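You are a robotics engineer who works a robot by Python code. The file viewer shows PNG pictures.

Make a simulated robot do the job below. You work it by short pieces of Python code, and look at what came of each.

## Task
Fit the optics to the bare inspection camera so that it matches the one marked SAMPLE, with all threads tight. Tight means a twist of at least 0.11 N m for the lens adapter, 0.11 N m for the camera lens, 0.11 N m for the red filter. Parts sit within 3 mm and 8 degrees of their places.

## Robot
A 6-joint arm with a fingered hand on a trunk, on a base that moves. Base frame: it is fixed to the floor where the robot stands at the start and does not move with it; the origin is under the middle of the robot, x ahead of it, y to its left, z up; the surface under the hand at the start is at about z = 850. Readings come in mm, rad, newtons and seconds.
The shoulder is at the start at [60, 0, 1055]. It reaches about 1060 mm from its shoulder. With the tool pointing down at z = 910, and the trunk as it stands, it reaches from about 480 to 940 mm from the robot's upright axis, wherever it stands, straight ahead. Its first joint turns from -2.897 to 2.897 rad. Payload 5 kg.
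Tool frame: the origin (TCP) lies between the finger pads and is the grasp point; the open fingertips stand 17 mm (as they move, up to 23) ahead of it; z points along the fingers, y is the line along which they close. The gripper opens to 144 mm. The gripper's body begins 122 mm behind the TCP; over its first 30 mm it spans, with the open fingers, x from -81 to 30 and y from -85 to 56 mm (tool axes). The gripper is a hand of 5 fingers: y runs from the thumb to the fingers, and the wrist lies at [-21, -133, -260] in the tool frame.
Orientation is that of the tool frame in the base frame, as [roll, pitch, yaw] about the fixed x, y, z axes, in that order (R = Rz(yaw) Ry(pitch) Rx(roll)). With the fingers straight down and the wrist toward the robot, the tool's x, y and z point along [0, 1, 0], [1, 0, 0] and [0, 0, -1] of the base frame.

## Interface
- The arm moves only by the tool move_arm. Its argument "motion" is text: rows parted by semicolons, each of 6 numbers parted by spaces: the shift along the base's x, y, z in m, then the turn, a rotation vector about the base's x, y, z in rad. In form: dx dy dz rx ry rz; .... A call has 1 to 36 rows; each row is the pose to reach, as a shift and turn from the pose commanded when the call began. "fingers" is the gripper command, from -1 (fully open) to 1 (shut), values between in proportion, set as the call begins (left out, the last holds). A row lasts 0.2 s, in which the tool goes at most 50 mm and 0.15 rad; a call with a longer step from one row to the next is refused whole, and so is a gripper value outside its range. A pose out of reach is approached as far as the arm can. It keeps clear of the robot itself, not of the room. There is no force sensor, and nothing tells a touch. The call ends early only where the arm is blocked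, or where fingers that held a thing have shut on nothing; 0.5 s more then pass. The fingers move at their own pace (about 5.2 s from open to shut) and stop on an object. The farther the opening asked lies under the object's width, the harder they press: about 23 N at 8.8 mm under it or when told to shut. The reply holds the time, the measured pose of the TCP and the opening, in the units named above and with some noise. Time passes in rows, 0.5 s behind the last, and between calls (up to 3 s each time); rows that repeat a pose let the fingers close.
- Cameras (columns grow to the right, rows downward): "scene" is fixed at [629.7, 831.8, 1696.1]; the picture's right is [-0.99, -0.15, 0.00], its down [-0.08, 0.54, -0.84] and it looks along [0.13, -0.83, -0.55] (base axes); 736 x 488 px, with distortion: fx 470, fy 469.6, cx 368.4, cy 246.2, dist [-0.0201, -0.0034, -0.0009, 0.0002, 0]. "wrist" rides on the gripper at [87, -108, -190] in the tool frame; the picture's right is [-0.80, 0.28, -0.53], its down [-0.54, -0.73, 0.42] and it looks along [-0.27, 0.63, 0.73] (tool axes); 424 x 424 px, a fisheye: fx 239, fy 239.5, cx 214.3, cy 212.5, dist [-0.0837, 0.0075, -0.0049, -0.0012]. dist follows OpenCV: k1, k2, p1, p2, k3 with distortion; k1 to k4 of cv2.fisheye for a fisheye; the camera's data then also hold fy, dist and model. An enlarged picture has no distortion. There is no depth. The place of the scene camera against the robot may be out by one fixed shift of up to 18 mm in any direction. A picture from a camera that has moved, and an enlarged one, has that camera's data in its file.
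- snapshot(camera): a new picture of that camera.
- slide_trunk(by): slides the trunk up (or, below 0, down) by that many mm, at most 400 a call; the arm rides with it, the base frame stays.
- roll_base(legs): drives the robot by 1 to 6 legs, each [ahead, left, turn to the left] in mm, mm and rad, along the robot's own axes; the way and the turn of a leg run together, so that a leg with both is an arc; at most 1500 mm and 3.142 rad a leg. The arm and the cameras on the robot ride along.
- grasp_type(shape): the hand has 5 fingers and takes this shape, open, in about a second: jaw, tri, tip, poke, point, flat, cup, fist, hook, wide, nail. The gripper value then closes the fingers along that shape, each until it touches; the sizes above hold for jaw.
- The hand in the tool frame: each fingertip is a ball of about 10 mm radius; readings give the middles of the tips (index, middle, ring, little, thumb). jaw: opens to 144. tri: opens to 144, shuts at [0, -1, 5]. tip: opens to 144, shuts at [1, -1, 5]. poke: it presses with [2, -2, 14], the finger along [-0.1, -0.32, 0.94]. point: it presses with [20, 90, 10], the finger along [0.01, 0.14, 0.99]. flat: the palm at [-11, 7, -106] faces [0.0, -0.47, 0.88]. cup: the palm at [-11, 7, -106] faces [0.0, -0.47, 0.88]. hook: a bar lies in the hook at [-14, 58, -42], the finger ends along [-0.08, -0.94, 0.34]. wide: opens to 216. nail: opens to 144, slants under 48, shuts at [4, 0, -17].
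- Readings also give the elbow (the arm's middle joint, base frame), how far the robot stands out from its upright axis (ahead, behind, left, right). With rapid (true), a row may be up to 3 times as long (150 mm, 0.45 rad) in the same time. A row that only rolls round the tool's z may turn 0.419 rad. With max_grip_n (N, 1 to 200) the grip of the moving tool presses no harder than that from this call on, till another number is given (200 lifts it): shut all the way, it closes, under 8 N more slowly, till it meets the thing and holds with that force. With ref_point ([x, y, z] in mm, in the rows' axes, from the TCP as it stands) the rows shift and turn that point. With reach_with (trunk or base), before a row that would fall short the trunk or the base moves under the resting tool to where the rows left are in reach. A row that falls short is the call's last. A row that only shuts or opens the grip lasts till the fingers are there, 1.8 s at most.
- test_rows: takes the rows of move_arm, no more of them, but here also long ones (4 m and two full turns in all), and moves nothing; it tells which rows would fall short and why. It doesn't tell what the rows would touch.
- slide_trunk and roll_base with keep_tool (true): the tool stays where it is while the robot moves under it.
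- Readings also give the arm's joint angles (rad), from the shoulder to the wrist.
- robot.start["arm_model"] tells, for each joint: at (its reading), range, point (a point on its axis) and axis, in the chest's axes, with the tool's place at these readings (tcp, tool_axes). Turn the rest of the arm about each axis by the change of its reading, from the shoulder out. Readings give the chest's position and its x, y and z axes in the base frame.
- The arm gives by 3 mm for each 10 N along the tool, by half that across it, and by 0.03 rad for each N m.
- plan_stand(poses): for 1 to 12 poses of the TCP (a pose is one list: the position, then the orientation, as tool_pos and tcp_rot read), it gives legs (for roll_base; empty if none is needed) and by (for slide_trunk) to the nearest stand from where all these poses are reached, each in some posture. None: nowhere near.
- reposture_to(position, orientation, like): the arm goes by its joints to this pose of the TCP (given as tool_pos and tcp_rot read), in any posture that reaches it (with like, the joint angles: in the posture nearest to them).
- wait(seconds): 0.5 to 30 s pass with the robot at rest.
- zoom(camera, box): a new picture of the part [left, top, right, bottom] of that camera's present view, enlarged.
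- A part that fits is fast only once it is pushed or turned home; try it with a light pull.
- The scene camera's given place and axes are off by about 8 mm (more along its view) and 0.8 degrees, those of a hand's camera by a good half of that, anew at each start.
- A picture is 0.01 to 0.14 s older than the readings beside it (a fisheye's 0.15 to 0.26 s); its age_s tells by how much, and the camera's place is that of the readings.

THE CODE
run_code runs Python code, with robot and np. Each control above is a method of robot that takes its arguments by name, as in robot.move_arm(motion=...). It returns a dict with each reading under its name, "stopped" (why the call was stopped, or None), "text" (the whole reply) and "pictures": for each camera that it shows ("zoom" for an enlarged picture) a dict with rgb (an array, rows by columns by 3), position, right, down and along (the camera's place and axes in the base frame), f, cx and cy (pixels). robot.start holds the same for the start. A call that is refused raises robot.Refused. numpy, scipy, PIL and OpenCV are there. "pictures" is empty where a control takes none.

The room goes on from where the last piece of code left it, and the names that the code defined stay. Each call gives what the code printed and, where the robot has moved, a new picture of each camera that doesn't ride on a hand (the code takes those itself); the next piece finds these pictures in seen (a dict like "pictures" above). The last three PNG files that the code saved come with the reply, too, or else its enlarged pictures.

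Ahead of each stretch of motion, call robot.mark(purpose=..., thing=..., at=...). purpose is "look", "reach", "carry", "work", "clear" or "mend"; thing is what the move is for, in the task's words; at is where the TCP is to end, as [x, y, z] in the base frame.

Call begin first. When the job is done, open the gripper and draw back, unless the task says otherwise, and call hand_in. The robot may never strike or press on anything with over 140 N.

Request:
begin()

```text
The code runs in /workdir/runs/start0.
time: 0.0
tool_pos: [358.0, -357.1, 1107.5]
tcp_rot: [3.141, -0.002, 1.572]
width: 143.6
shape: jaw
fingertips: [[9.4, 81.1, 5.1], [-15.2, 81.7, 5.5], [-38.7, 82.8, 0.1], [-61.2, 79.9, -25.0], [0.0, -82.9, 2.7]]
joint angles: [1.161, -0.101, 0.0, 1.873, 0.253, 1.377, -1.751]
elbow: [57.3, -4.1, 1411.8]
trunk travel left (down, up): [-464.0, 126.0]
robot x, y, heading: [3.7, 0.9, -0.0]
stands out: [466.0, 319.0, 319.0, 447.0]
chest position: [0.3, 0.2, 1054.9]
chest axes: [[1.0, 0.0, -0.0001], [0.0, 1.0, 0.0004], [0.0001, -0.0004, 1.0]]
at 0 s; pictures: scene
```

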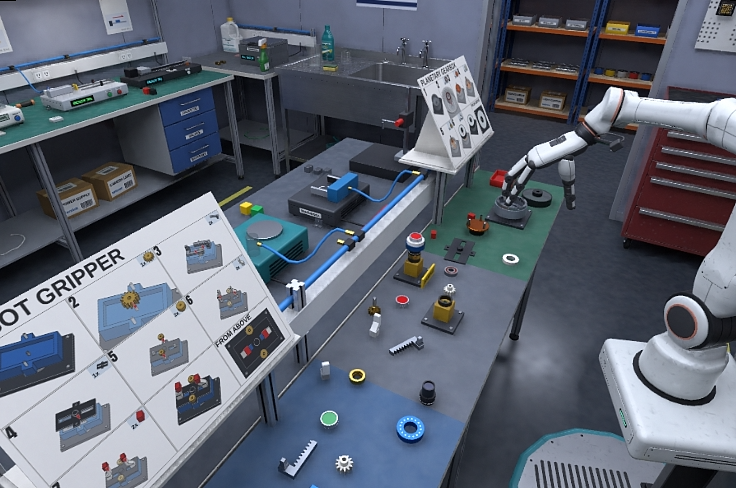

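```python
import numpy as np, cv2
from PIL import Image
print({k:v for k,v in robot.start.items() if k!='pictures'})
p=robot.start['pictures']['scene']
print({k:v for k,v in p.items() if k!='rgb'})
z=robot.zoom(camera='scene',box=[340,210,500,370])
print({k:(v if k!='rgb' else v.shape) for k,v in z['pictures']['zoom'].items()})
Image.fromarray(z['pictures']['zoom']['rgb']).save('z1.png')
z2=robot.zoom(camera='scene',box=[290,330,460,488])
Image.fromarray(z2['pictures']['zoom']['rgb']).save('z2.png')
w=robot.snapshot(camera='wrist')
print({k:(v if k!='rgb' else v.shape) for k,v in w['pictures']['wrist'].items()})
Image.fromarray(w['pictures']['wrist']['rgb']).resize((848,848),Image.LANCZOS).save('w.png')
```

```text
{'stopped': None, 'text': 'time: 0.0\ntool_pos: [358.0, -357.1, 1107.5]\ntcp_rot: [3.141, -0.002, 1.572]\nwidth: 143.6\nshape: jaw\nfingertips: [[9.4, 81.1, 5.1], [-15.2, 81.7, 5.5], [-38.7, 82.8, 0.1], [-61.2, 79.9, -25.0], [0.0, -82.9, 2.7]]\njoint angles: [1.161, -0.101, 0.0, 1.873, 0.253, 1.377, -1.751]\nelbow: [57.3, -4.1, 1411.8]\ntrunk travel left (down, up): [-464.0, 126.0]\nrobot x, y, heading: [3.7, 0.9, -0.0]\nstands out: [466.0, 319.0, 319.0, 447.0]\nchest position: [0.3, 0.2, 1054.9]\nchest axes: [[1.0, 0.0, -0.0001], [0.0, 1.0, 0.0004], [0.0001, -0.0004, 1.0]]', 'time': 0.0, 'tool_pos': [358.0, -357.1, 1107.5], 'tcp_rot': [3.141, -0.002, 1.572], 'width': 143.6, 'shape': 'jaw', 'fingertips': [[9.4, 81.1, 5.1], [-15.2, 81.7, 5.5], [-38.7, 82.8, 0.1], [-61.2, 79.9, -25.0], [0.0, -82.9, 2.7]], 'joint angles': [1.161, -0.101, 0.0, 1.873, 0.253, 1.377, -1.751], 'elbow': [57.3, -4.1, 1411.8], 'trunk travel left (down, up)': [-464.0, 126.0], 'robot x, y, heading': [3.7, 0.9, -0.0], 'stands out': [466.0, 319.0, 319.0, 447.0], 'chest position': [0.3, 0.2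, 1054.9], 'chest axes': [[1.0, 0.0, -0.0001], [0.0, 1.0, 0.0004], [0.0001, -0.0004, 1.0]], 'arm_model': {'at': [1.16082, -0.1014, 0.0, 1.87274, 0.25307, 1.37706, -1.75004], 'range': [[-2.86234, 2.86234], [-1.46608, 2.05949], [0.0, 0.0], [0.03491, 2.56563], [-2.86234, 2.86234], [-2.86234, 2.86234], [-3.00197, 3.00197]], 'point': [[59.9, 0.4, -171.4], [59.9, 0.5, 0.3], [55.6, 10.4, 105.8], [61.1, -2.3, 356.1], [115.5, -127.4, 368.4], [224.4, -378.2, 312.9], [266.5, -378.2, 257.0]], 'axis': [[0.0001, -0.0004, -1.0], [0.9172, 0.3985, -0.0001], [0.0, 0.0, 0.0], [0.9172, 0.3985, -0.0001], [0.3906, -0.8989, -0.1988], [0.9814, -0.155, 0.1129], [0.6014, -0.0008, -0.7989]], 'slides': [False, False, False, False, False, False, False], 'tcp': [357.6, -357.1, 52.6], 'tool_axes': [[0.0007, 1.0, -0.0005], [1.0, -0.0007, -0.0005], [-0.0005, -0.0005, -1.0]]}}
{'position': array([ 629.7,  831.8, 1696.1]), 'right': array([-0.9881, -0.1538,  0.    ]), 'down': array([-0.0843,  0.5412, -0.8366]), 'along': array([ 0.1287, -0.8267, -0.5478]), 'f': 470.0, 'cx': 368.4, 'cy': 246.2, 'fy': 469.6, 'dist': array([-0.0201, -0.0034, -0.0009,  0.0002,  0.    ]), 'model': 'radial', 'age_s': 0.079}
{'position': array([ 629.7,  831.8, 1696.1]), 'right': array([-0.9881, -0.1538,  0.    ]), 'down': array([-0.0843,  0.5412, -0.8366]), 'along': array([ 0.1287, -0.8267, -0.5478]), 'f': 1423.2, 'cx': 211.0, 'cy': 109.7, 'age_s': 0.079, 'rgb': (486, 736, 3)}
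{'position': array([ 250.4, -270.6, 1297.9]), 'right': array([ 0.2845, -0.797 ,  0.5328]), 'down': array([-0.7263, -0.5419, -0.4229]), 'along': array([ 0.6258, -0.2666, -0.7331]), 'f': 239.0, 'cx': 214.3, 'cy': 212.5, 'fy': 239.5, 'dist': array([-0.0837,  0.0075, -0.0049, -0.0012]), 'model': 'fisheye', 'age_s': 0.24, 'rgb': (424, 424, 3)}
at 0 s; pictures: z1.png, z2.png, w.png
```

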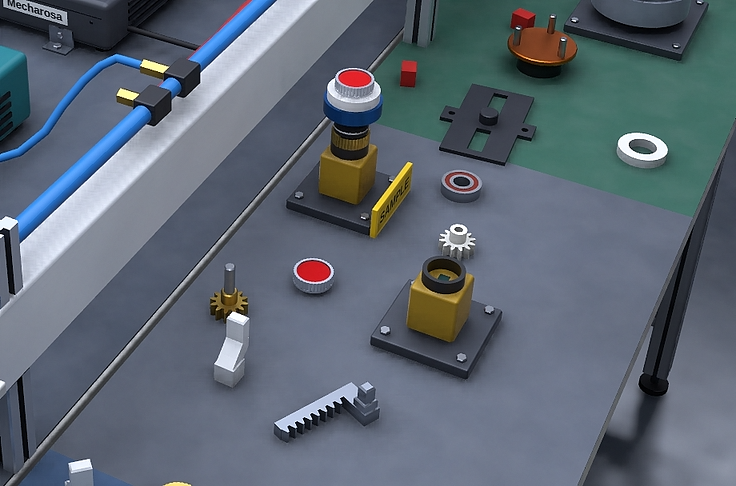

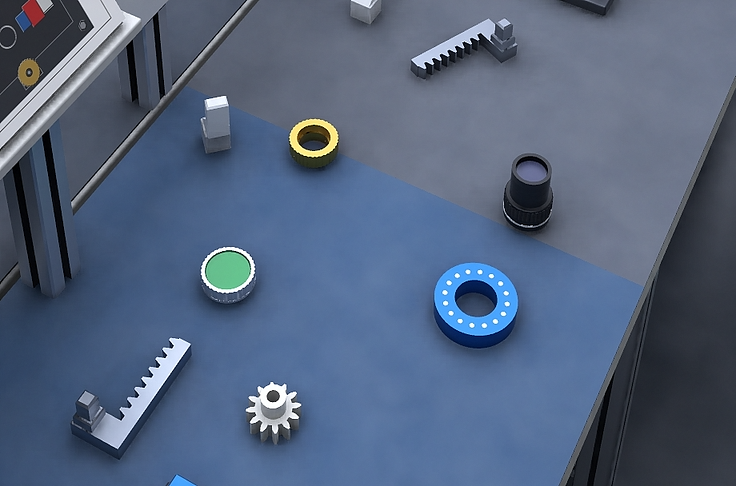

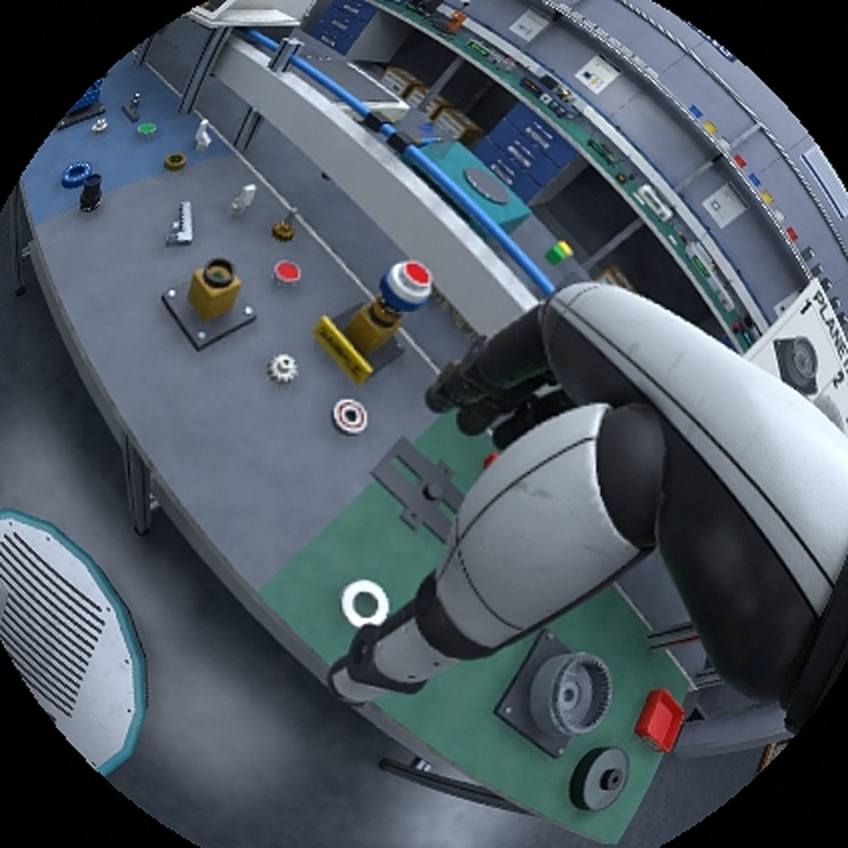

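```python
Z={}
def zoom(name,box,cam='scene'):
    z=robot.zoom(camera=cam,box=box)['pictures']['zoom']
    Z[name]=z
    Image.fromarray(z['rgb']).save(name+'.png')
    print(name,z['rgb'].shape,z['f'],z['cx'],z['cy'])
    return z
zoom('sample',[375,227,465,292])
zoom('bare',[405,280,485,338])
zoom('lens',[390,375,460,448])
```

```text
sample (486, 736, 3) 3510.2 -18.0 143.5
bare (486, 736, 3) 3923.0 -272.8 -282.6
lens (486, 736, 3) 3091.0 -5.9 -849.7
at 0 s; pictures: sample.png, bare.png, lens.png
```

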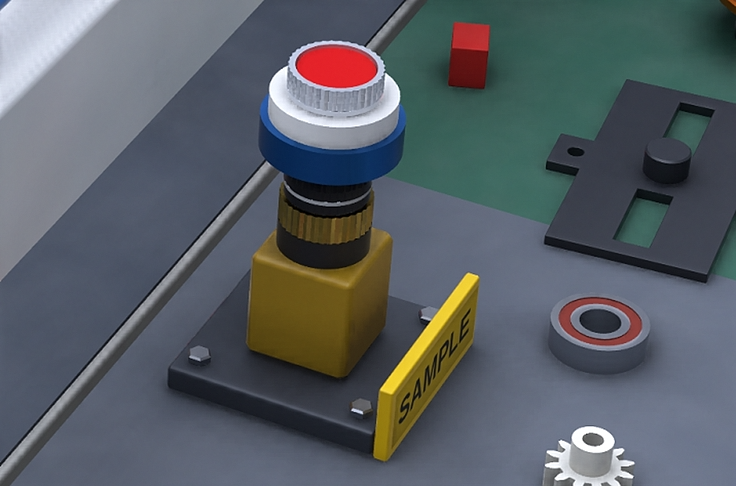

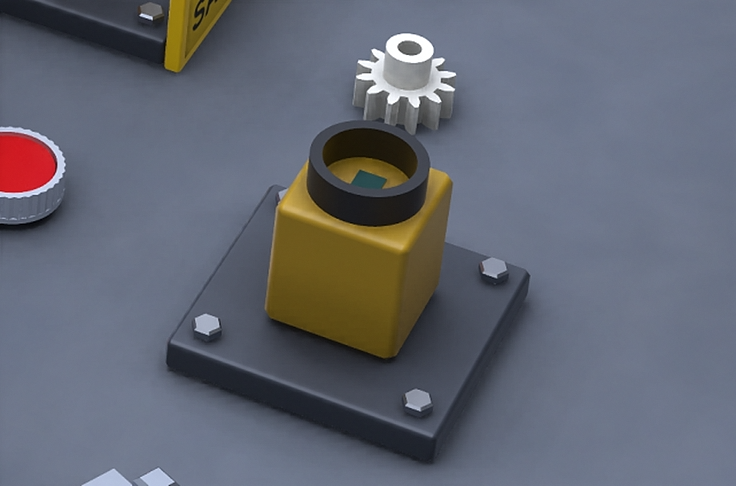

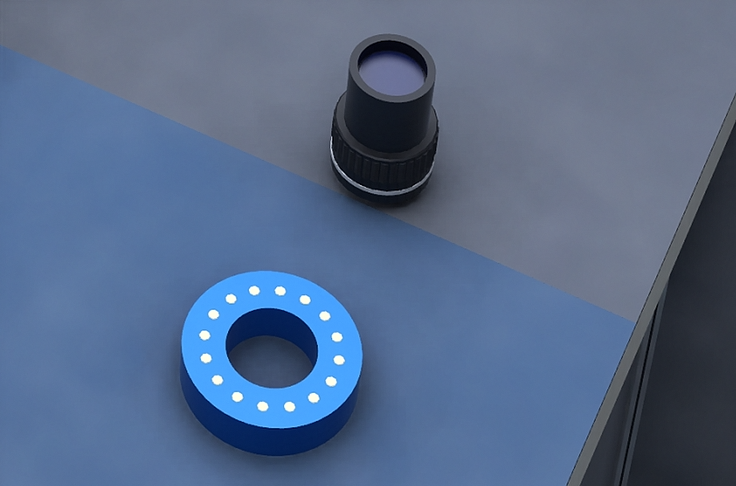

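```python
zoom('adapter',[328,356,388,396])
zoom('white',[481,240,541,280])
zoom('red',[372,280,432,320])
```

```text
adapter (486, 736, 3) 5675.4 494.0 -1329.7
white (486, 736, 3) 5687.0 -1361.5 74.8
red (486, 736, 3) 5698.7 -39.9 -410.4
at 0 s; pictures: adapter.png, white.png, red.png
```

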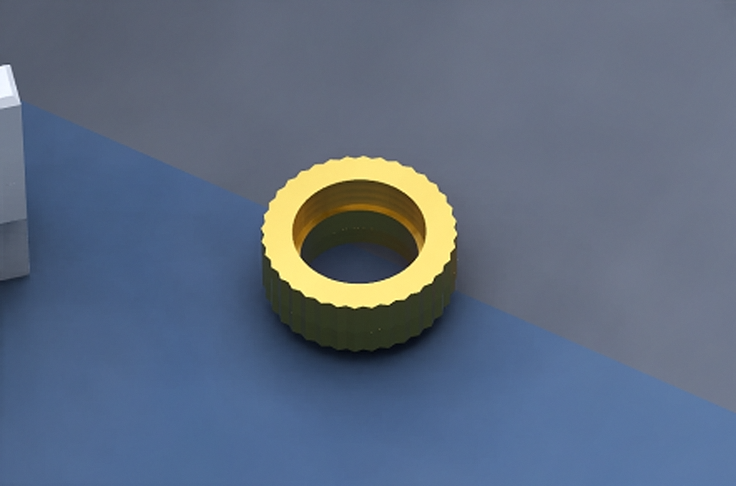

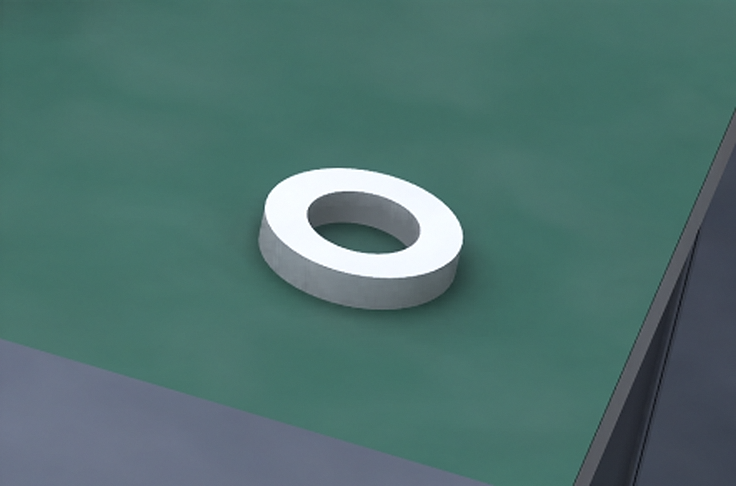

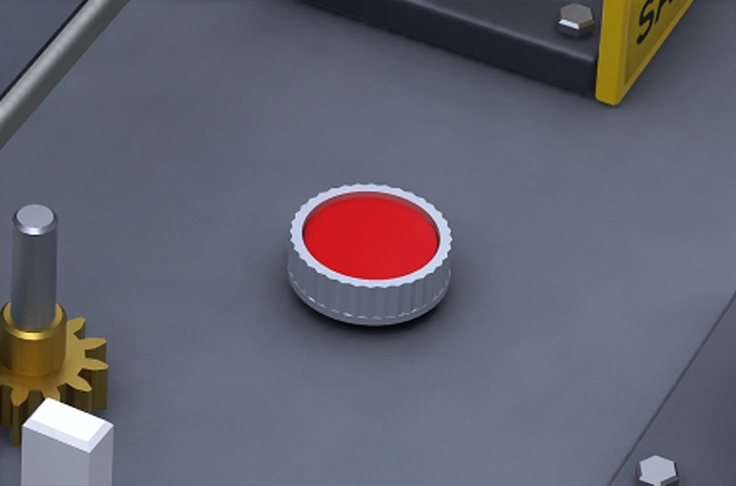

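```python
zoom('sample2',[385,228,445,268])
zoom('far',[430,160,570,280])
zoom('near',[200,390,420,488])
```

```text
sample2 (486, 736, 3) 5698.7 -197.5 221.1
far (486, 736, 3) 1897.0 -164.8 349.0
near (486, 736, 3) 1557.9 563.8 -345.5
at 0 s; pictures: sample2.png, far.png, near.png
```

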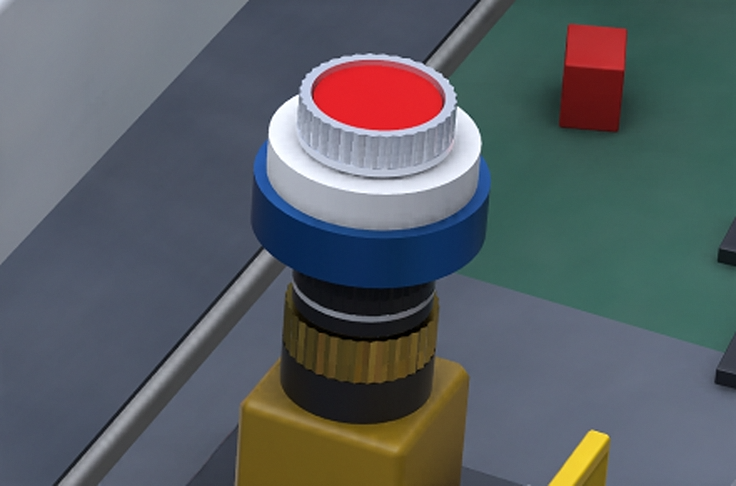

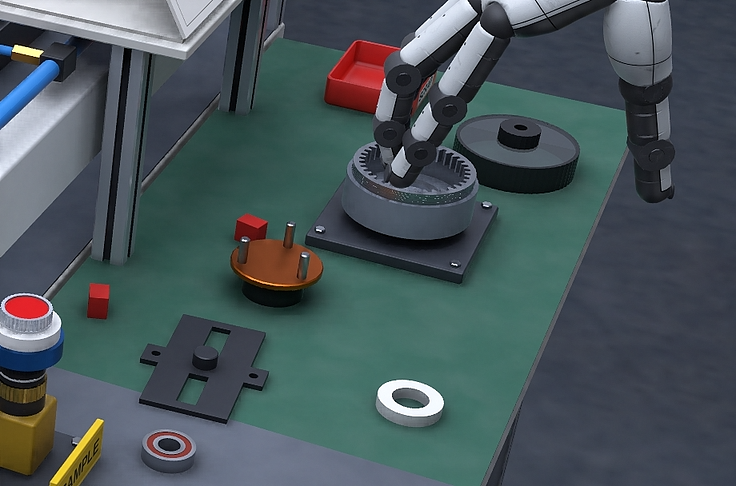

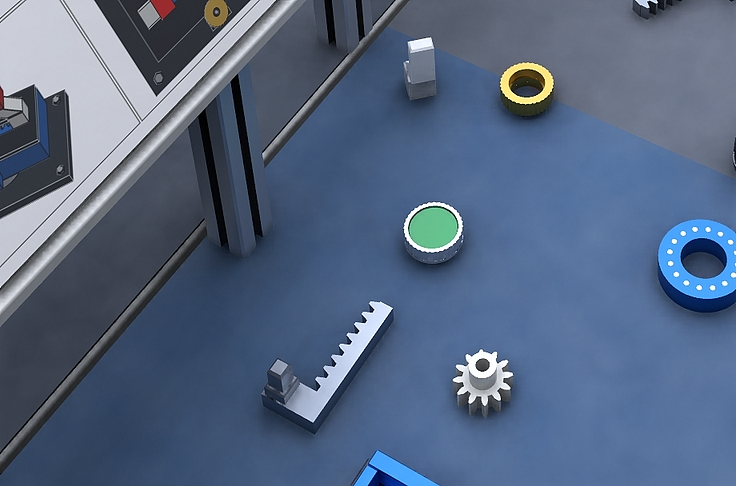

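```python
zoom('w_bare',[70,110,160,180],'wrist')
zoom('w_sample',[150,120,230,200],'wrist')
zoom('w_left',[20,50,120,120],'wrist')
for k in ['w_bare','w_sample','w_left']:
    print({a:b for a,b in Z[k].items() if a!='rgb'})
```

```text
w_bare (424, 424, 3) 743.5 597.7 475.7
w_sample (424, 424, 3) 1131.6 340.4 483.1
w_left (424, 424, 3) 249.6 534.9 534.9
{'position': array([ 250.4, -270.6, 1297.9]), 'right': array([ 0.2845, -0.797 ,  0.5328]), 'down': array([-0.7263, -0.5419, -0.4229]), 'along': array([ 0.6258, -0.2666, -0.7331]), 'f': 743.5, 'cx': 597.7, 'cy': 475.7, 'age_s': 0.24}
{'position': array([ 250.4, -270.6, 1297.9]), 'right': array([ 0.2845, -0.797 ,  0.5328]), 'down': array([-0.7263, -0.5419, -0.4229]), 'along': array([ 0.6258, -0.2666, -0.7331]), 'f': 1131.6, 'cx': 340.4, 'cy': 483.1, 'age_s': 0.24}
{'position': array([ 250.4, -270.6, 1297.9]), 'right': array([ 0.2845, -0.797 ,  0.5328]), 'down': array([-0.7263, -0.5419, -0.4229]), 'along': array([ 0.6258, -0.2666, -0.7331]), 'f': 249.6, 'cx': 534.9, 'cy': 534.9, 'age_s': 0.24}
at 0 s; pictures: w_bare.png, w_sample.png, w_left.png
```

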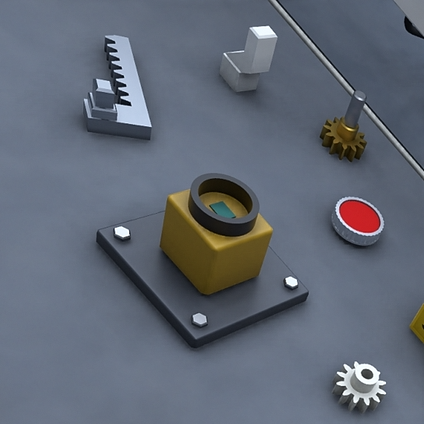

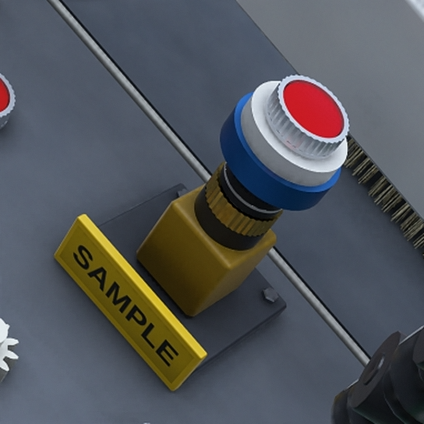

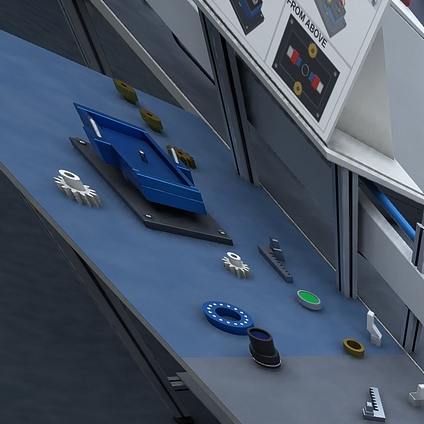

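```python
from scipy.spatial.transform import Rotation as Rot
from scipy.optimize import least_squares
def axes(c): return np.array([c['right'],c['down'],c['along']],float)
def ray(c,u,v):
    fy=c.get('fy',c['f'])
    if c.get('model')=='fisheye':
        K=np.array([[c['f'],0,c['cx']],[0,fy,c['cy']],[0,0,1]])
        x,y=cv2.fisheye.undistortPoints(np.array([[[u,v]]],float),K,np.array(c['dist']))[0,0]
    elif c.get('model')=='radial':
        K=np.array([[c['f'],0,c['cx']],[0,fy,c['cy']],[0,0,1]])
        x,y=cv2.undistortPoints(np.array([[[u,v]]],float),K,np.array(c['dist']))[0,0]
    else:
        x,y=(u-c['cx'])/c['f'],(v-c['cy'])/fy
    d=axes(c).T@np.array([x,y,1.]); return np.array(c['position'],float),d/np.linalg.norm(d)
def onz(c,u,v,z):
    o,d=ray(c,u,v); return o+d*(z-o[2])/d[2]
def proj(c,P):
    P=np.atleast_2d(np.array(P,float)); q=(P-c['position'])@axes(c).T
    fy=c.get('fy',c['f'])
    x,y=q[:,0]/q[:,2],q[:,1]/q[:,2]
    if c.get('model')=='fisheye':
        r=np.hypot(x,y); th=np.arctan2(np.hypot(q[:,0],q[:,1]),q[:,2]); k=c['dist']
        td=th*(1+k[0]*th**2+k[1]*th**4+k[2]*th**6+k[3]*th**8); rr=np.hypot(q[:,0],q[:,1])
        x,y=q[:,0]/rr*td,q[:,1]/rr*td
    elif c.get('model')=='radial':
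        k1,k2,p1,p2,k3=c['dist']; r2=x*x+y*y; s=1+k1*r2+k2*r2**2+k3*r2**3
        x,y=x*s+2*p1*x*y+p2*(r2+2*x*x), y*s+p1*(r2+2*y*y)+2*p2*x*y
    return np.c_[x*c['f']+c['cx'],y*fy+c['cy']]
def tri(*obs):
    A=np.zeros((3,3));b=np.zeros(3);R=[]
    for c,u,v in obs:
        o,d=ray(c,u,v);M=np.eye(3)-np.outer(d,d);A+=M;b+=M@o;R.append((o,M))
    P=np.linalg.solve(A,b);return P.round(1),[round(float(np.linalg.norm(M@(P-o))),1) for o,M in R]
np.set_printoptions(precision=3,suppress=True,linewidth=160)
print('bare top',tri((Z['bare'],369,159),(Z['w_bare'],224,198)))
print('bolt',tri((Z['bare'],417,398),(Z['w_bare'],122,232)),tri((Z['bare'],494,266),(Z['w_bare'],199,319)))
print('red',tri((Z['red'],371,235),(Z['w_bare'],359,216)))
print('sample top',tri((Z['sample2'],378,94),(Z['w_sample'],313,108)))
print('adapter',tri((Z['adapter'],359,231),(Z['w_left'],353,345)))
print('lens',tri((Z['lens'],392,67),(Z['w_left'],259,334)))
print('blue',tri((Z['lens'],272,347),(Z['w_left'],228,314)))
w0=w['pictures']['wrist']
print('white',tri((Z['white'],363,222),(w0,182,301.5)))
```

```text
bare top (array([ 580.7, -121.1,  925. ]), [2.8, 2.8])
bolt (array([560.3, -77.1, 869.1]), [2.4, 2.4]) (array([ 536.8, -142.8,  868.6]), [2.6, 2.6])
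red (array([ 692.9, -168.9,  870.3]), [2.3, 2.3])
sample top (array([ 672.2, -302.4,  997. ]), [3.3, 3.3])
adapter (array([767. , 116.6, 871.7]), [0.7, 0.7])
lens (array([607.3, 149.5, 905.4]), [1.1, 1.1])
blue (array([637.3, 233.1, 869.8]), [0.9, 0.9])
white (array([ 378.6, -432. ,  861.3]), [3.9, 3.9])
at 0 s; pictures: none, as the robot has not moved
```

```python
from scipy.ndimage import map_coordinates, gaussian_filter
def circ(x,y,z,r,a):
    a=np.atleast_1d(a); return np.c_[x+r*np.cos(a),y+r*np.sin(a),np.full(len(a),z)]
def draw(c,circs,name,scale=2,pts=None,crop=None):
    im=cv2.resize(c['rgb'],None,fx=scale,fy=scale,interpolation=cv2.INTER_CUBIC).copy()
    cols=[(0,255,0),(255,0,255),(0,255,255),(255,128,0),(255,255,0),(255,255,255)]
    for i,q in enumerate(circs):
        uv=(proj(c,circ(*q,np.linspace(0,2*np.pi,72,endpoint=False)))+0.5)*scale-0.5
        for u,v in uv:
            if abs(u)<1e4 and abs(v)<1e4: cv2.circle(im,(int(round(u*16)),int(round(v*16))),16,cols[i%6],-1,cv2.LINE_AA,4)
    if pts is not None:
        for u,v in (proj(c,pts)+0.5)*scale-0.5:
            if abs(u)<1e4 and abs(v)<1e4: cv2.drawMarker(im,(int(round(u)),int(round(v))),(255,0,0),cv2.MARKER_CROSS,12,1)
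    if crop is not None:
        l,t,r,b=[int(x*scale) for x in crop]; im=im[t:b,l:r]
    if name: Image.fromarray(im).save(name+'.png')
    return im
def edges(c,q,arc=None,w=6,n=90,thr=4,sig=0.7):
    a=np.linspace(0,2*np.pi,n,endpoint=False)
    if arc is not None:
        a0=np.arctan2(c['position'][1]-q[1],c['position'][0]-q[0]); a=a0+np.radians(np.linspace(arc[0],arc[1],n))
    p=proj(c,circ(*q,a)); t=proj(c,circ(*q,a+1e-3))-p; t/=np.linalg.norm(t,axis=1)[:,None]; nn=np.c_[t[:,1],-t[:,0]]
    s=np.arange(-w,w+0.01,0.25); im=gaussian_filter(c['rgb'].astype(float),(sig,sig,0)); out=[]
    H,W=im.shape[:2]
    for pi,ni in zip(p,nn):
        xy=pi+s[:,None]*ni
        if xy.min()<0 or xy[:,0].max()>W-1 or xy[:,1].max()>H-1: continue
        v=np.stack([map_coordinates(im[...,k],[xy[:,1],xy[:,0]],order=1) for k in range(3)],1)
        g=np.linalg.norm(v[4:]-v[:-4],axis=1); j=g.argmax()
        if g[j]>thr and 0<j<len(g)-1: out.append(xy[j+2])
    return np.array(out)
def backp(c,E,z):
    d=np.c_[(E[:,0]-c['cx'])/c['f'],(E[:,1]-c['cy'])/c['f'],np.ones(len(E))]@axes(c); o=np.array(c['position'])
    return o+d*((z-o[2])/d[:,2])[:,None]
def fitc(c,q,arc=None,ws=(10,5,3),free='xyr',**k):
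    q=list(q); idx=['xyzr'.index(f) for f in free]
    for w_ in ws:
        E=edges(c,q,arc,w_,**k)
        def res(p):
            qq=np.array(q,float);qq[idx]=p;P=backp(c,E,qq[2]);return np.hypot(P[:,0]-qq[0],P[:,1]-qq[1])-qq[3]
        s=least_squares(res,np.array(q,float)[idx],loss='soft_l1',f_scale=0.1)
        qq=np.array(q,float);qq[idx]=s.x;q=list(qq)
    return np.array(q),float(np.median(abs(s.fun)))
def guess(c,u,v,z,r): P=onz(c,u,v,z); return [P[0],P[1],z,r]
M={}
for nm,c,u,v,z,ro,ri in [('mount',Z['bare'],369,159,925,18.5,14.5),('adapter',Z['adapter'],359,231,871,18.5,12.5),('lens',Z['lens'],392,67,905,14,11.5),('blue',Z['lens'],272,347,870,28,14),('white',Z['white'],363,222,861,25,14),('red',Z['red'],371,235,870,18.5,15.5),('sred',Z['sample2'],378,94,997,18.5,15.5)]:
    qo,eo=fitc(c,guess(c,u,v,z,ro),ws=(5,4,3)); qi,ei=fitc(c,guess(c,u,v,z,ri),ws=(4,3,2)); M[nm]=(qo,qi)
    print(nm,qo,round(eo,2),qi,round(ei,2))
AM=robot.start['arm_model']
def fk(q,full=False):
    T=np.eye(4);pts=[]
    for i in range(7):
        p=np.array(AM['point'][i]); pts.append(T[:3,:3]@p+T[:3,3]); a=np.array(AM['axis'][i])
        if np.linalg.norm(a)==0: continue
        R=Rot.from_rotvec(a/np.linalg.norm(a)*(q[i]-AM['at'][i])).as_matrix(); Ti=np.eye(4);Ti[:3,:3]=R;Ti[:3,3]=p-R@p;T=T@Ti
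    P=T[:3,:3]@np.array(AM['tcp'])+T[:3,3];R=T[:3,:3]@np.array(AM['tool_axes']).T
    return (P,R,np.array(pts)) if full else (P,R)
def Rdown(psi): return Rot.from_euler('xyz',[np.pi,0,np.pi/2+psi]).as_matrix()
RG=np.array(AM['range']);JI=[0,1,3,4,5,6]
def ik(P,R,q0,chest=np.array([0.3,0.2,1054.9])):
    def res(x):
        q=np.zeros(7);q[JI]=x;p,r=fk(q);return np.r_[p+chest-P,300*Rot.from_matrix(r@R.T).as_rotvec()]
    s=least_squares(res,np.clip(np.array(q0)[JI],RG[JI,0]+1e-6,RG[JI,1]-1e-6),bounds=(RG[JI,0],RG[JI,1]));q=np.zeros(7);q[JI]=s.x;return q,np.linalg.norm(s.fun)
for sg in (1,-1):
    q=np.array(AM['at'])
    for t in np.linspace(0,1,6): q,e=ik(np.array([358,-357,1107])*(1-t)+t*np.array([581,-121,945]),Rdown(0),q)
    for d in range(0,361,15):
        q,e=ik(np.array([581,-121,945]),Rdown(np.radians(sg*d)),q); print(sg*d,q,round(e,1))
        if e>3:break
```

```text
mount [ 578.613 -118.897  925.      18.336] 0.11 [ 578.601 -118.886  925.      14.461] 0.09
adapter [766.627 116.585 871.     18.051] 0.14 [766.619 116.584 871.     12.517] 0.03
lens [606.318 150.067 905.     13.861] 0.08 [606.32  150.068 905.     11.183] 0.07
blue [636.765 233.921 870.     27.639] 0.08 [636.756 233.912 870.     14.13 ] 0.05
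white [ 375.81  -428.476  861.      24.773] 0.13 [ 375.813 -428.513  861.      14.131] 0.1
red [ 691.381 -166.623  870.      18.033] 0.13 [ 691.405 -166.612  870.      15.566] 0.08
sred [ 670.478 -296.747  997.      18.008] 0.13 [ 670.449 -296.763  997.      15.503] 0.09
0 [ 0.353  0.041  0.     2.136  0.439  0.469 -0.926] 0.0
15 [ 0.418  0.099  0.     2.069  0.587  0.675 -1.419] 0.0
30 [ 0.461  0.174  0.     1.976  0.563  0.902 -1.75 ] 0.0
45 [ 0.482  0.26   0.     1.863  0.47   1.127 -2.015] 0.0
60 [ 0.483  0.349  0.     1.739  0.343  1.347 -2.252] 0.0
75 [ 0.468  0.438  0.     1.61   0.196  1.561 -2.482] 0.0
90 [ 0.44   0.523  0.     1.482  0.032  1.768 -2.718] 0.0
105 [ 0.402  0.599  0.     1.363 -0.149  1.966 -2.969] 0.0
120 [ 0.311  0.589  0.     1.367 -0.257  1.951 -3.002] 45.4
0 [ 0.353  0.041  0.     2.136  0.439  0.469 -0.926] 0.0
-15 [ 0.272  0.01   0.     2.171 -0.071  0.363 -0.119] 0.0
-30 [ 0.184  0.011  0.     2.171 -0.663  0.457  0.671] 0.0
-45 [ 0.103  0.043  0.     2.134 -0.943  0.668  1.088] 0.0
-60 [ 0.039  0.101  0.     2.066 -1.052  0.904  1.312] 0.0
-75 [-0.003  0.177  0.     1.972 -1.092  1.137  1.454] 0.0
-90 [-0.023  0.263  0.     1.859 -1.103  1.361  1.556] 0.0
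-105 [-0.024  0.352  0.     1.735 -1.103  1.575  1.638] 0.0
-120 [-0.008  0.441  0.     1.605 -1.101  1.779  1.71 ] 0.0
-135 [ 0.021  0.526  0.     1.478 -1.097  1.973  1.778] 0.0
-150 [ 0.058  0.601  0.     1.359 -1.089  2.152  1.852] 0.0
-165 [ 0.103  0.664  0.     1.258 -1.069  2.307  1.942] 0.0
-180 [ 0.152  0.71   0.     1.183 -1.019  2.417  2.067] 0.0
-195 [ 0.204  0.734  0.     1.143 -0.917  2.46   2.246] 0.0
-210 [ 0.257  0.734  0.     1.144 -0.756  2.419  2.485] 0.0
-225 [ 0.309  0.709  0.     1.185 -0.556  2.308  2.762] 0.0
-240 [ 0.364  0.679  0.     1.236 -0.372  2.193  3.002] 7.7
at 0 s; pictures: none, as the robot has not moved
```

```python
S0=robot.start['pictures']['scene']
Z['z1']=z['pictures']['zoom']; Z['z2']=z2['pictures']['zoom']
for nm,c,u,v,zz in [('whitefinger base',Z['near'],421,92,852),('whitefinger top',Z['near'],421,44,895),('green',Z['near'],433,227,870),('rackA end1',Z['z1'],280,427,860),('rackA end2',Z['z1'],355,387,860),('rackA post',Z['z1'],367,387,880),('wf2',Z['z1'],229,378,852),('brass gear',Z['z1'],230,303,862),('white gear',Z['z1'],457,240,862),('bearing',Z['z1'],461,181,862),('edge1',S0,441,487,852),('edge2',S0,527,285,852),('post',Z['near'],232,245,852),('plate corner',Z['z1'],535,98,856),('plate corner2',Z['z1'],504,160,856),('sign',Z['z1'],373,236,852),('sign',Z['z1'],410,192,852)]:
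    print(nm,onz(c,u,v,zz))
print('wf top',tri((Z['near'],421,44),(Z['w_left'],370,313)))
print('rail tee',tri((Z['z1'],153,97),(w0,187,60.5)),tri((Z['z1'],184,69),(w0,199,70.5)))
print('shelf corner',tri((S0,299,338),(Z['w_left'],318,152)))
robot.mark(purpose='reach',thing='lens adapter',at=[767,117,872])
r=robot.grasp_type(shape='tri'); print(r['text'])
w=robot.snapshot(camera='wrist')['pictures']['wrist']
Image.fromarray(w['rgb']).resize((848,848),Image.LANCZOS).save('w.png')
zoom('hand0',[485,110,635,230])
```

```text
Traceback (most recent call last):
  File "code8", line 3, in <module>
    Z['z1']=z['pictures']['zoom']; Z['z2']=z2['pictures']['zoom']
            ~^^^^^^^^^^^^
TypeError: 'int' object is not subscriptable
at 0 s; pictures: none, as the robot has not moved
```

```python
def zoom(name,box,cam='scene',save=True):
    z=robot.zoom(camera=cam,box=[float(b) for b in box])['pictures']['zoom']
    Z[name]=z
    if save: Image.fromarray(z['rgb']).save(name+'.png')
    return z
zoom('z1',[340,210,500,370],save=False)
for nm,c,u,v,zz in [('whitefinger base',Z['near'],421,92,852),('whitefinger top',Z['near'],421,44,895),('green',Z['near'],433,227,870),('rackA end1',Z['z1'],280,427,860),('rackA end2',Z['z1'],355,387,860),('rackA post',Z['z1'],367,387,880),('wf2',Z['z1'],229,378,852),('brass gear',Z['z1'],230,303,862),('white gear',Z['z1'],457,240,862),('bearing',Z['z1'],461,181,862),('edge1',S0,441,487,852),('edge2',S0,527,285,852),('post',Z['near'],232,245,852),('plate corner',Z['z1'],535,98,856),('plate corner2',Z['z1'],504,160,856),('sign',Z['z1'],373,236,852),('sign',Z['z1'],410,192,852)]:
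    print(nm,onz(c,u,v,zz))
print('wf top',tri((Z['near'],421,44),(Z['w_left'],370,313)))
print('rail tee',tri((Z['z1'],153,97),(w0,187,60.5)),tri((Z['z1'],184,69),(w0,199,70.5)))
print('shelf corner',tri((S0,299,338),(Z['w_left'],318,152)))
# wrist close-ups from the start pose, for calibration
for nm,P,h in [('mount',[581,-121,915],22),('red',[693,-169,868],18),('white',[379,-432,858],20),('sred',[672,-302,985],22),('adapter',[767,117,868],18),('lens',[607,150,890],18),('blue',[637,233,866],18)]:
    u,v=proj(w0,P)[0]; zoom('w0_'+nm,[u-h,v-h,u+h,v+h],'wrist',save=False); print(nm,Z['w0_'+nm]['f'])
robot.mark(purpose='reach',thing='lens adapter',at=[767,117,872])
r=robot.grasp_type(shape='tri'); print(r['text'])
w=robot.snapshot(camera='wrist'); print(w['text']); w=w['pictures']['wrist']
Image.fromarray(w['rgb']).resize((848,848),Image.LANCZOS).save('w.png')
zoom('hand0',[485,110,635,230])
```

```text
whitefinger base [840.631 119.394 852.   ]
whitefinger top [839.451 115.015 895.   ]
green [804.226 237.842 870.   ]
rackA end1 [700.294  19.408 860.   ]
rackA end2 [644.166 -34.892 860.   ]
rackA post [634.255 -15.649 880.   ]
wf2 [749.715 -37.549 852.   ]
brass gear [ 760.925 -120.612  862.   ]
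white gear [ 563.16  -241.873  862.   ]
bearing [ 560.261 -337.363  862.   ]
edge1 [570.698 340.001 852.   ]
edge2 [ 339.025 -308.603  852.   ]
post [929.504 257.152 852.   ]
plate corner [ 481.296 -513.427  856.   ]
plate corner2 [ 516.637 -389.331  856.   ]
sign [ 641.567 -248.599  852.   ]
sign [ 609.401 -324.822  852.   ]
wf top (array([835.4, 130.9, 913.9]), [1.1, 1.1])
rail tee (array([ 828.4, -137.5, 1059.5]), [1.8, 1.8]) (array([ 810.4, -183.7, 1060.3]), [1.8, 1.8])
shelf corner (array([ 850.4,  231.7, 1080.7]), [3.2, 3.2])
mount 1453.9
red 1581.7
white 1581.7
sred 1581.7
adapter 1079.0
lens 679.6
blue 282.2
time: 0.9
tool_pos: [357.9, -357.1, 1107.7]
tcp_rot: [3.141, -0.002, 1.57]
width: 143.4
shape: tri
fingertips: [[11.2, 80.6, 5.0], [-12.0, 82.7, 5.4], [-36.2, -11.5, -71.1], [-52.4, -11.8, -82.3], [0.0, -82.9, 2.7]]
joint angles: [1.161, -0.103, 0.0, 1.873, 0.253, 1.375, -1.749]
elbow: [57.3, -4.1, 1411.8]
trunk travel left (down, up): [-464.0, 126.0]
robot x, y, heading: [3.7, 0.9, -0.0]
stands out: [465.0, 319.0, 319.0, 447.0]
chest position: [0.3, 0.2, 1054.9]
chest axes: [[1.0, 0.0, -0.0001], [0.0, 1.0, 0.0004], [0.0001, -0.0004, 1.0]]
taken
at 1 s; pictures: scene, w.png, hand0.png
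```

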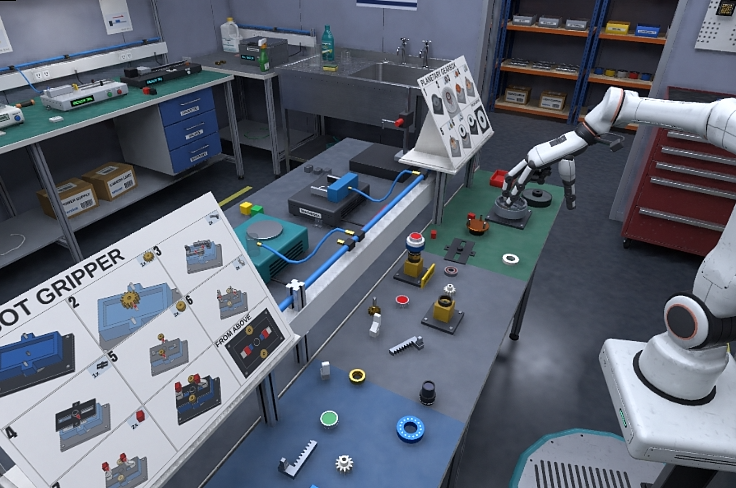

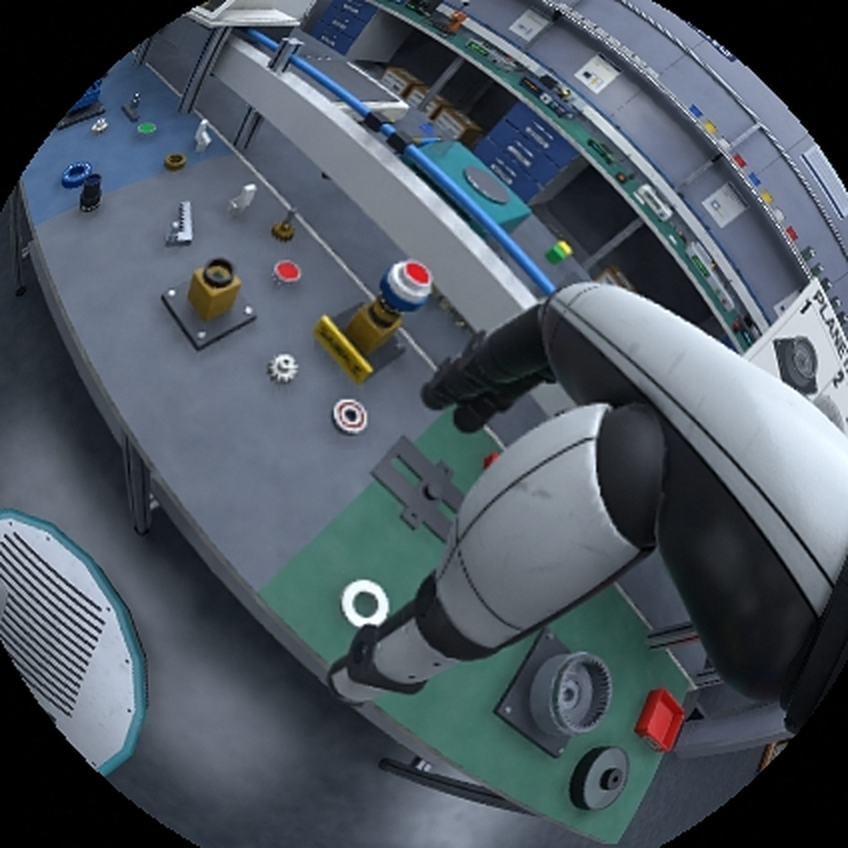

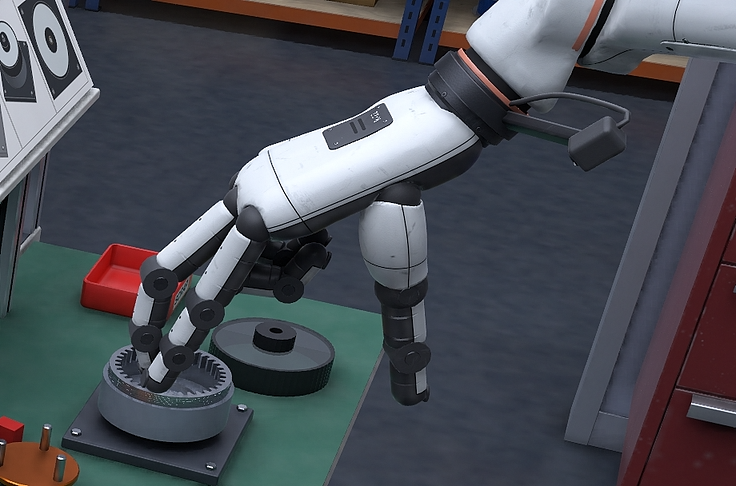

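```python
from scipy.interpolate import PchipInterpolator
CMD={'P':np.array([357.9,-357.1,1107.6]),'psi':0.0,'tilt':np.zeros(3)}
LOG=[]
def gv(w): return float(np.clip(1-2*w/144.,-1,1))
def Rc(psi,tilt): return Rdown(np.radians(psi))@Rot.from_rotvec(tilt).as_matrix()
def send(poses,show=True,test=False,**k):
    R0=Rc(CMD['psi'],CMD['tilt']); rows=[]
    for P,psi,tilt in poses:
        rv=Rot.from_matrix(Rc(psi,tilt)@R0.T).as_rotvec()
        rows.append(' '.join('%.6f'%x for x in np.r_[(np.array(P)-CMD['P'])/1000,rv]))
    if test: return robot.test_rows(motion='; '.join(rows))
    r=robot.move_arm(motion='; '.join(rows),**k)
    P,psi,tilt=poses[-1]; CMD.update(P=np.array(P,float),psi=float(psi),tilt=np.array(tilt,float))
    LOG.append((dict(CMD),{a:b for a,b in r.items() if a!='pictures'}))
    if show: rep(r)
    return r
def rep(r):
    Rm=Rot.from_euler('xyz',r['tcp_rot']).as_matrix()
    print('t',r['time'],'stopped',r['stopped'],'cmd',CMD['P'],round(CMD['psi'],1),'meas',r['tool_pos'],'dP',np.array(r['tool_pos'])-CMD['P'],'dR mrad',1000*Rot.from_matrix(Rm@Rc(CMD['psi'],CMD['tilt']).T).as_rotvec())
    f=r['fingertips']; print('   width',r['width'],'tips',f[0],f[1],f[4],'q',r['joint angles'],'chest',r['chest position'])
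    if r['stopped']: print(r['text'])
def path(wps,v=38.,wv=7.5,nmin=2,hold=0):
    # wps: list of (P,psi[,tilt]); smooth curve through them with eased ends
    X=[np.r_[CMD['P'],CMD['psi'],CMD['tilt']]]
    for w_ in wps: X.append(np.r_[w_[0],w_[1],w_[2] if len(w_)>2 else X[-1][4:]])
    X=np.array(X,float)
    cost=lambda D: np.maximum(np.linalg.norm(D[:,:3],axis=1)/v,np.hypot(D[:,3],np.degrees(np.linalg.norm(D[:,4:],axis=1)))/wv)+1e-9
    s=np.r_[0,np.cumsum(cost(np.diff(X,axis=0)))]
    f=PchipInterpolator(s,X); ss=np.linspace(0,s[-1],400); Y=f(ss); L=np.r_[0,np.cumsum(cost(np.diff(Y,axis=0)))]
    n=max(nmin,int(np.ceil(L[-1])))
    while True:
        wgt=np.minimum(1,np.minimum((np.arange(n)+1)/2.2,(n-np.arange(n))/3.0))
        if wgt.sum()>=L[-1]: break
        n+=1
    u=np.cumsum(wgt)/wgt.sum()*L[-1]; Y=f(np.interp(u,L,ss)); Y[-1]=X[-1]
    out=[(y[:3],y[3],y[4:]) for y in Y]
    return out+[out[-1]]*hold
def look(name,P,rad,cam='wrist',save=True):
    c=robot.snapshot(camera='wrist')['pictures']['wrist'] if cam=='wrist' else S0
    u,v=proj(c,P)[0]; h=c['f']*rad/np.linalg.norm(np.array(P)-c['position'])
    hx=h if cam=='wrist' else h*736/486
    W,H=(424,424) if cam=='wrist' else (736,488)
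    return zoom(name,[max(0,u-hx),max(0,v-h),min(W,u+hx),min(H,v+h)],cam,save)
def montage(names,out,cols=3):
    ims=[Z[n]['rgb'] if isinstance(n,str) else n for n in names]; h=max(i.shape[0] for i in ims); w=max(i.shape[1] for i in ims)
    rows=(len(ims)+cols-1)//cols; m=np.zeros((rows*h,min(cols,len(ims))*w,3),np.uint8)
    for k,i in enumerate(ims): m[k//cols*h:k//cols*h+i.shape[0],k%cols*w:k%cols*w+i.shape[1]]=i
    Image.fromarray(m).save(out+'.png')
def wsnap(name='w'):
    c=robot.snapshot(camera='wrist')['pictures']['wrist']; Z[name]=c
    Image.fromarray(c['rgb']).resize((848,848),Image.LANCZOS).save('w.png'); return c
OBJ={'mount':[581,-121,920],'red':[693,-169,868],'white':[379,-432,858],'sred':[672,-302,990],'adapter':[767,117,868],'lens':[607,150,890],'blue':[637,233,866],'green':[804,238,868]}
robot.mark(purpose='reach',thing='lens adapter',at=[767,117,872])
r=send(path([([600,-100,1050],28)]),fingers=gv(64))
print(r['pictures'].keys())
wsnap('w1')
for nm in ['mount','red','sred','adapter','lens','white']: look('w1_'+nm,OBJ[nm],42,save=False)
montage(['w1_'+n for n in ['mount','red','sred','adapter','lens','white']],'m')
```

```text
t 4.4 stopped None cmd [ 600. -100. 1050.] 28.0 meas [599.3, -100.9, 1050.6] dP [-0.7 -0.9  0.6] dR mrad [-0.745  1.408 -4.489]
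   width 62.7 tips [12.5, 42.5, 6.1] [-12.1, 42.1, 6.4] [-0.5, -42.4, 5.2] q [0.398, 0.075, 0.0, 1.82, 0.347, 1.058, -1.48] chest [0.6, 0.2, 1055.6]
dict_keys([])
Traceback (most recent call last):
  File "code10", line 58, in <module>
    for nm in ['mount','red','sred','adapter','lens','white']: look('w1_'+nm,OBJ[nm],42,save=False)
                                                               ~~~~^^^^^^^^^^^^^^^^^^^^^^^^^^^^^^^^
  File "code10", line 44, in look
    return zoom(name,[max(0,u-hx),max(0,v-h),min(W,u+hx),min(H,v+h)],cam,save)
  File "code9", line 3, in zoom
    z=robot.zoom(camera=cam,box=[float(b) for b in box])['pictures']['zoom']
      ~~~~~~~~~~^^^^^^^^^^^^^^^^^^^^^^^^^^^^^^^^^^^^^^^^
Refused: 440.4179455494128 is not a number from 0 to 424
at 4 s; pictures: scene, w.png
```

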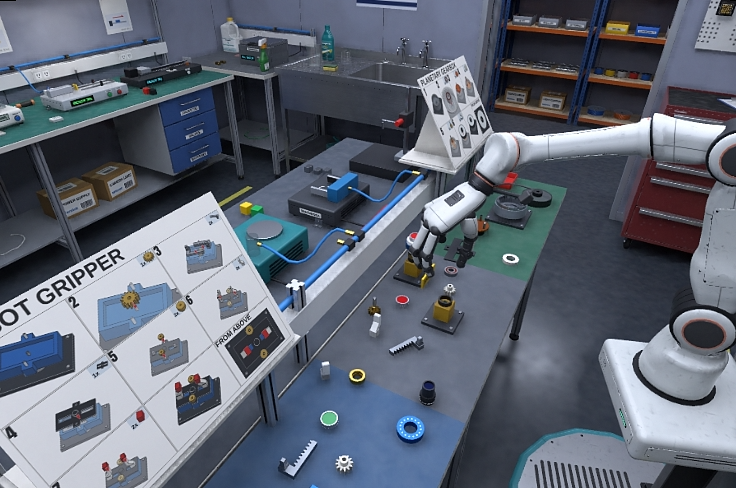

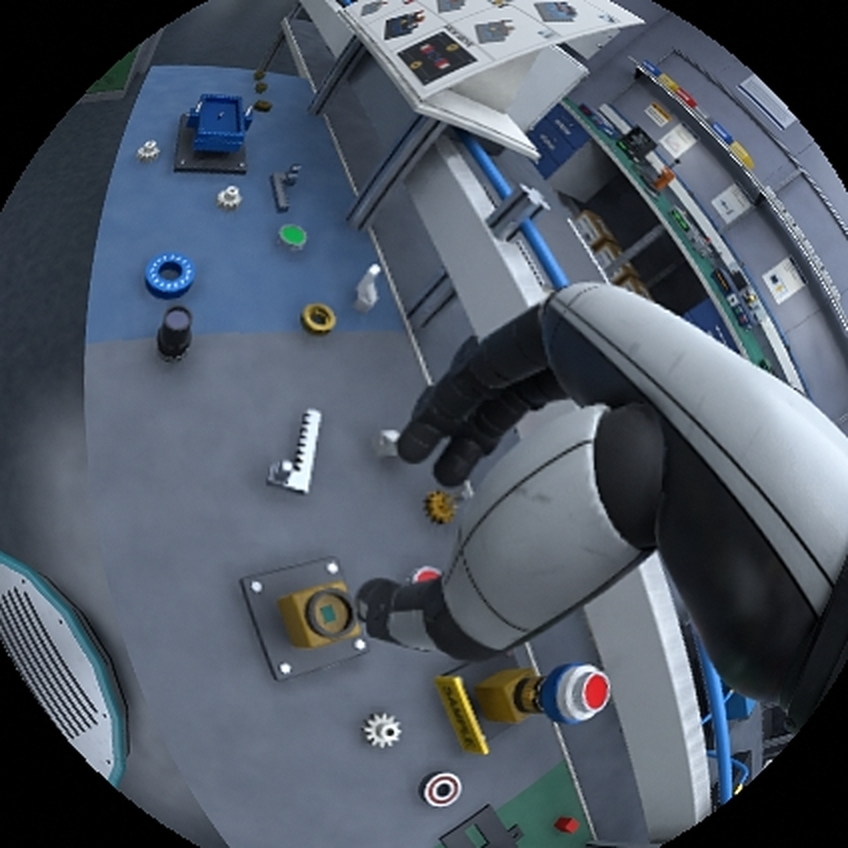

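```python
OBJ['bearing']=[562,-341,862]
for nm in ['blue','green','bearing']: look('w1_'+nm,OBJ[nm],42,save=False)
look('w1_stack',[672,-302,960],55,save=False)
look('w1_plate',[581,-121,880],75,save=False)
montage(['w1_'+n for n in ['mount','stack','sred','adapter','lens','blue','green','bearing','plate']],'m')
montage(['w0_'+n for n in ['mount','red','white','sred','adapter','lens']],'m0')
R1=dict(r)
look('s1_hand',[600,-100,1060],55,'scene')
def camtool(c,r):
    Rm=Rot.from_euler('xyz',r['tcp_rot']).as_matrix()
    return Rm.T@(c['position']-np.array(r['tool_pos'])),axes(c)@Rm
print(camtool(Z['w1'],R1)); print(camtool(w0,robot.start))
print([Z['w1_'+n]['position'] for n in ['mount','sred','blue','green']])
```

```text
(array([  87.079, -108.506, -190.227]), array([[-0.796,  0.283, -0.535],
       [-0.542, -0.726,  0.424],
       [-0.268,  0.627,  0.731]]))
(array([  87.01 , -107.383, -190.29 ]), array([[-0.796,  0.284, -0.534],
       [-0.542, -0.727,  0.421],
       [-0.269,  0.625,  0.733]]))
[array([ 463. ,  -74.2, 1241. ]), array([ 463. ,  -74.2, 1241. ]), array([ 463. ,  -74.2, 1241. ]), array([ 463. ,  -74.2, 1241. ])]
at 4 s; pictures: m.png, m0.png, s1_hand.png
```

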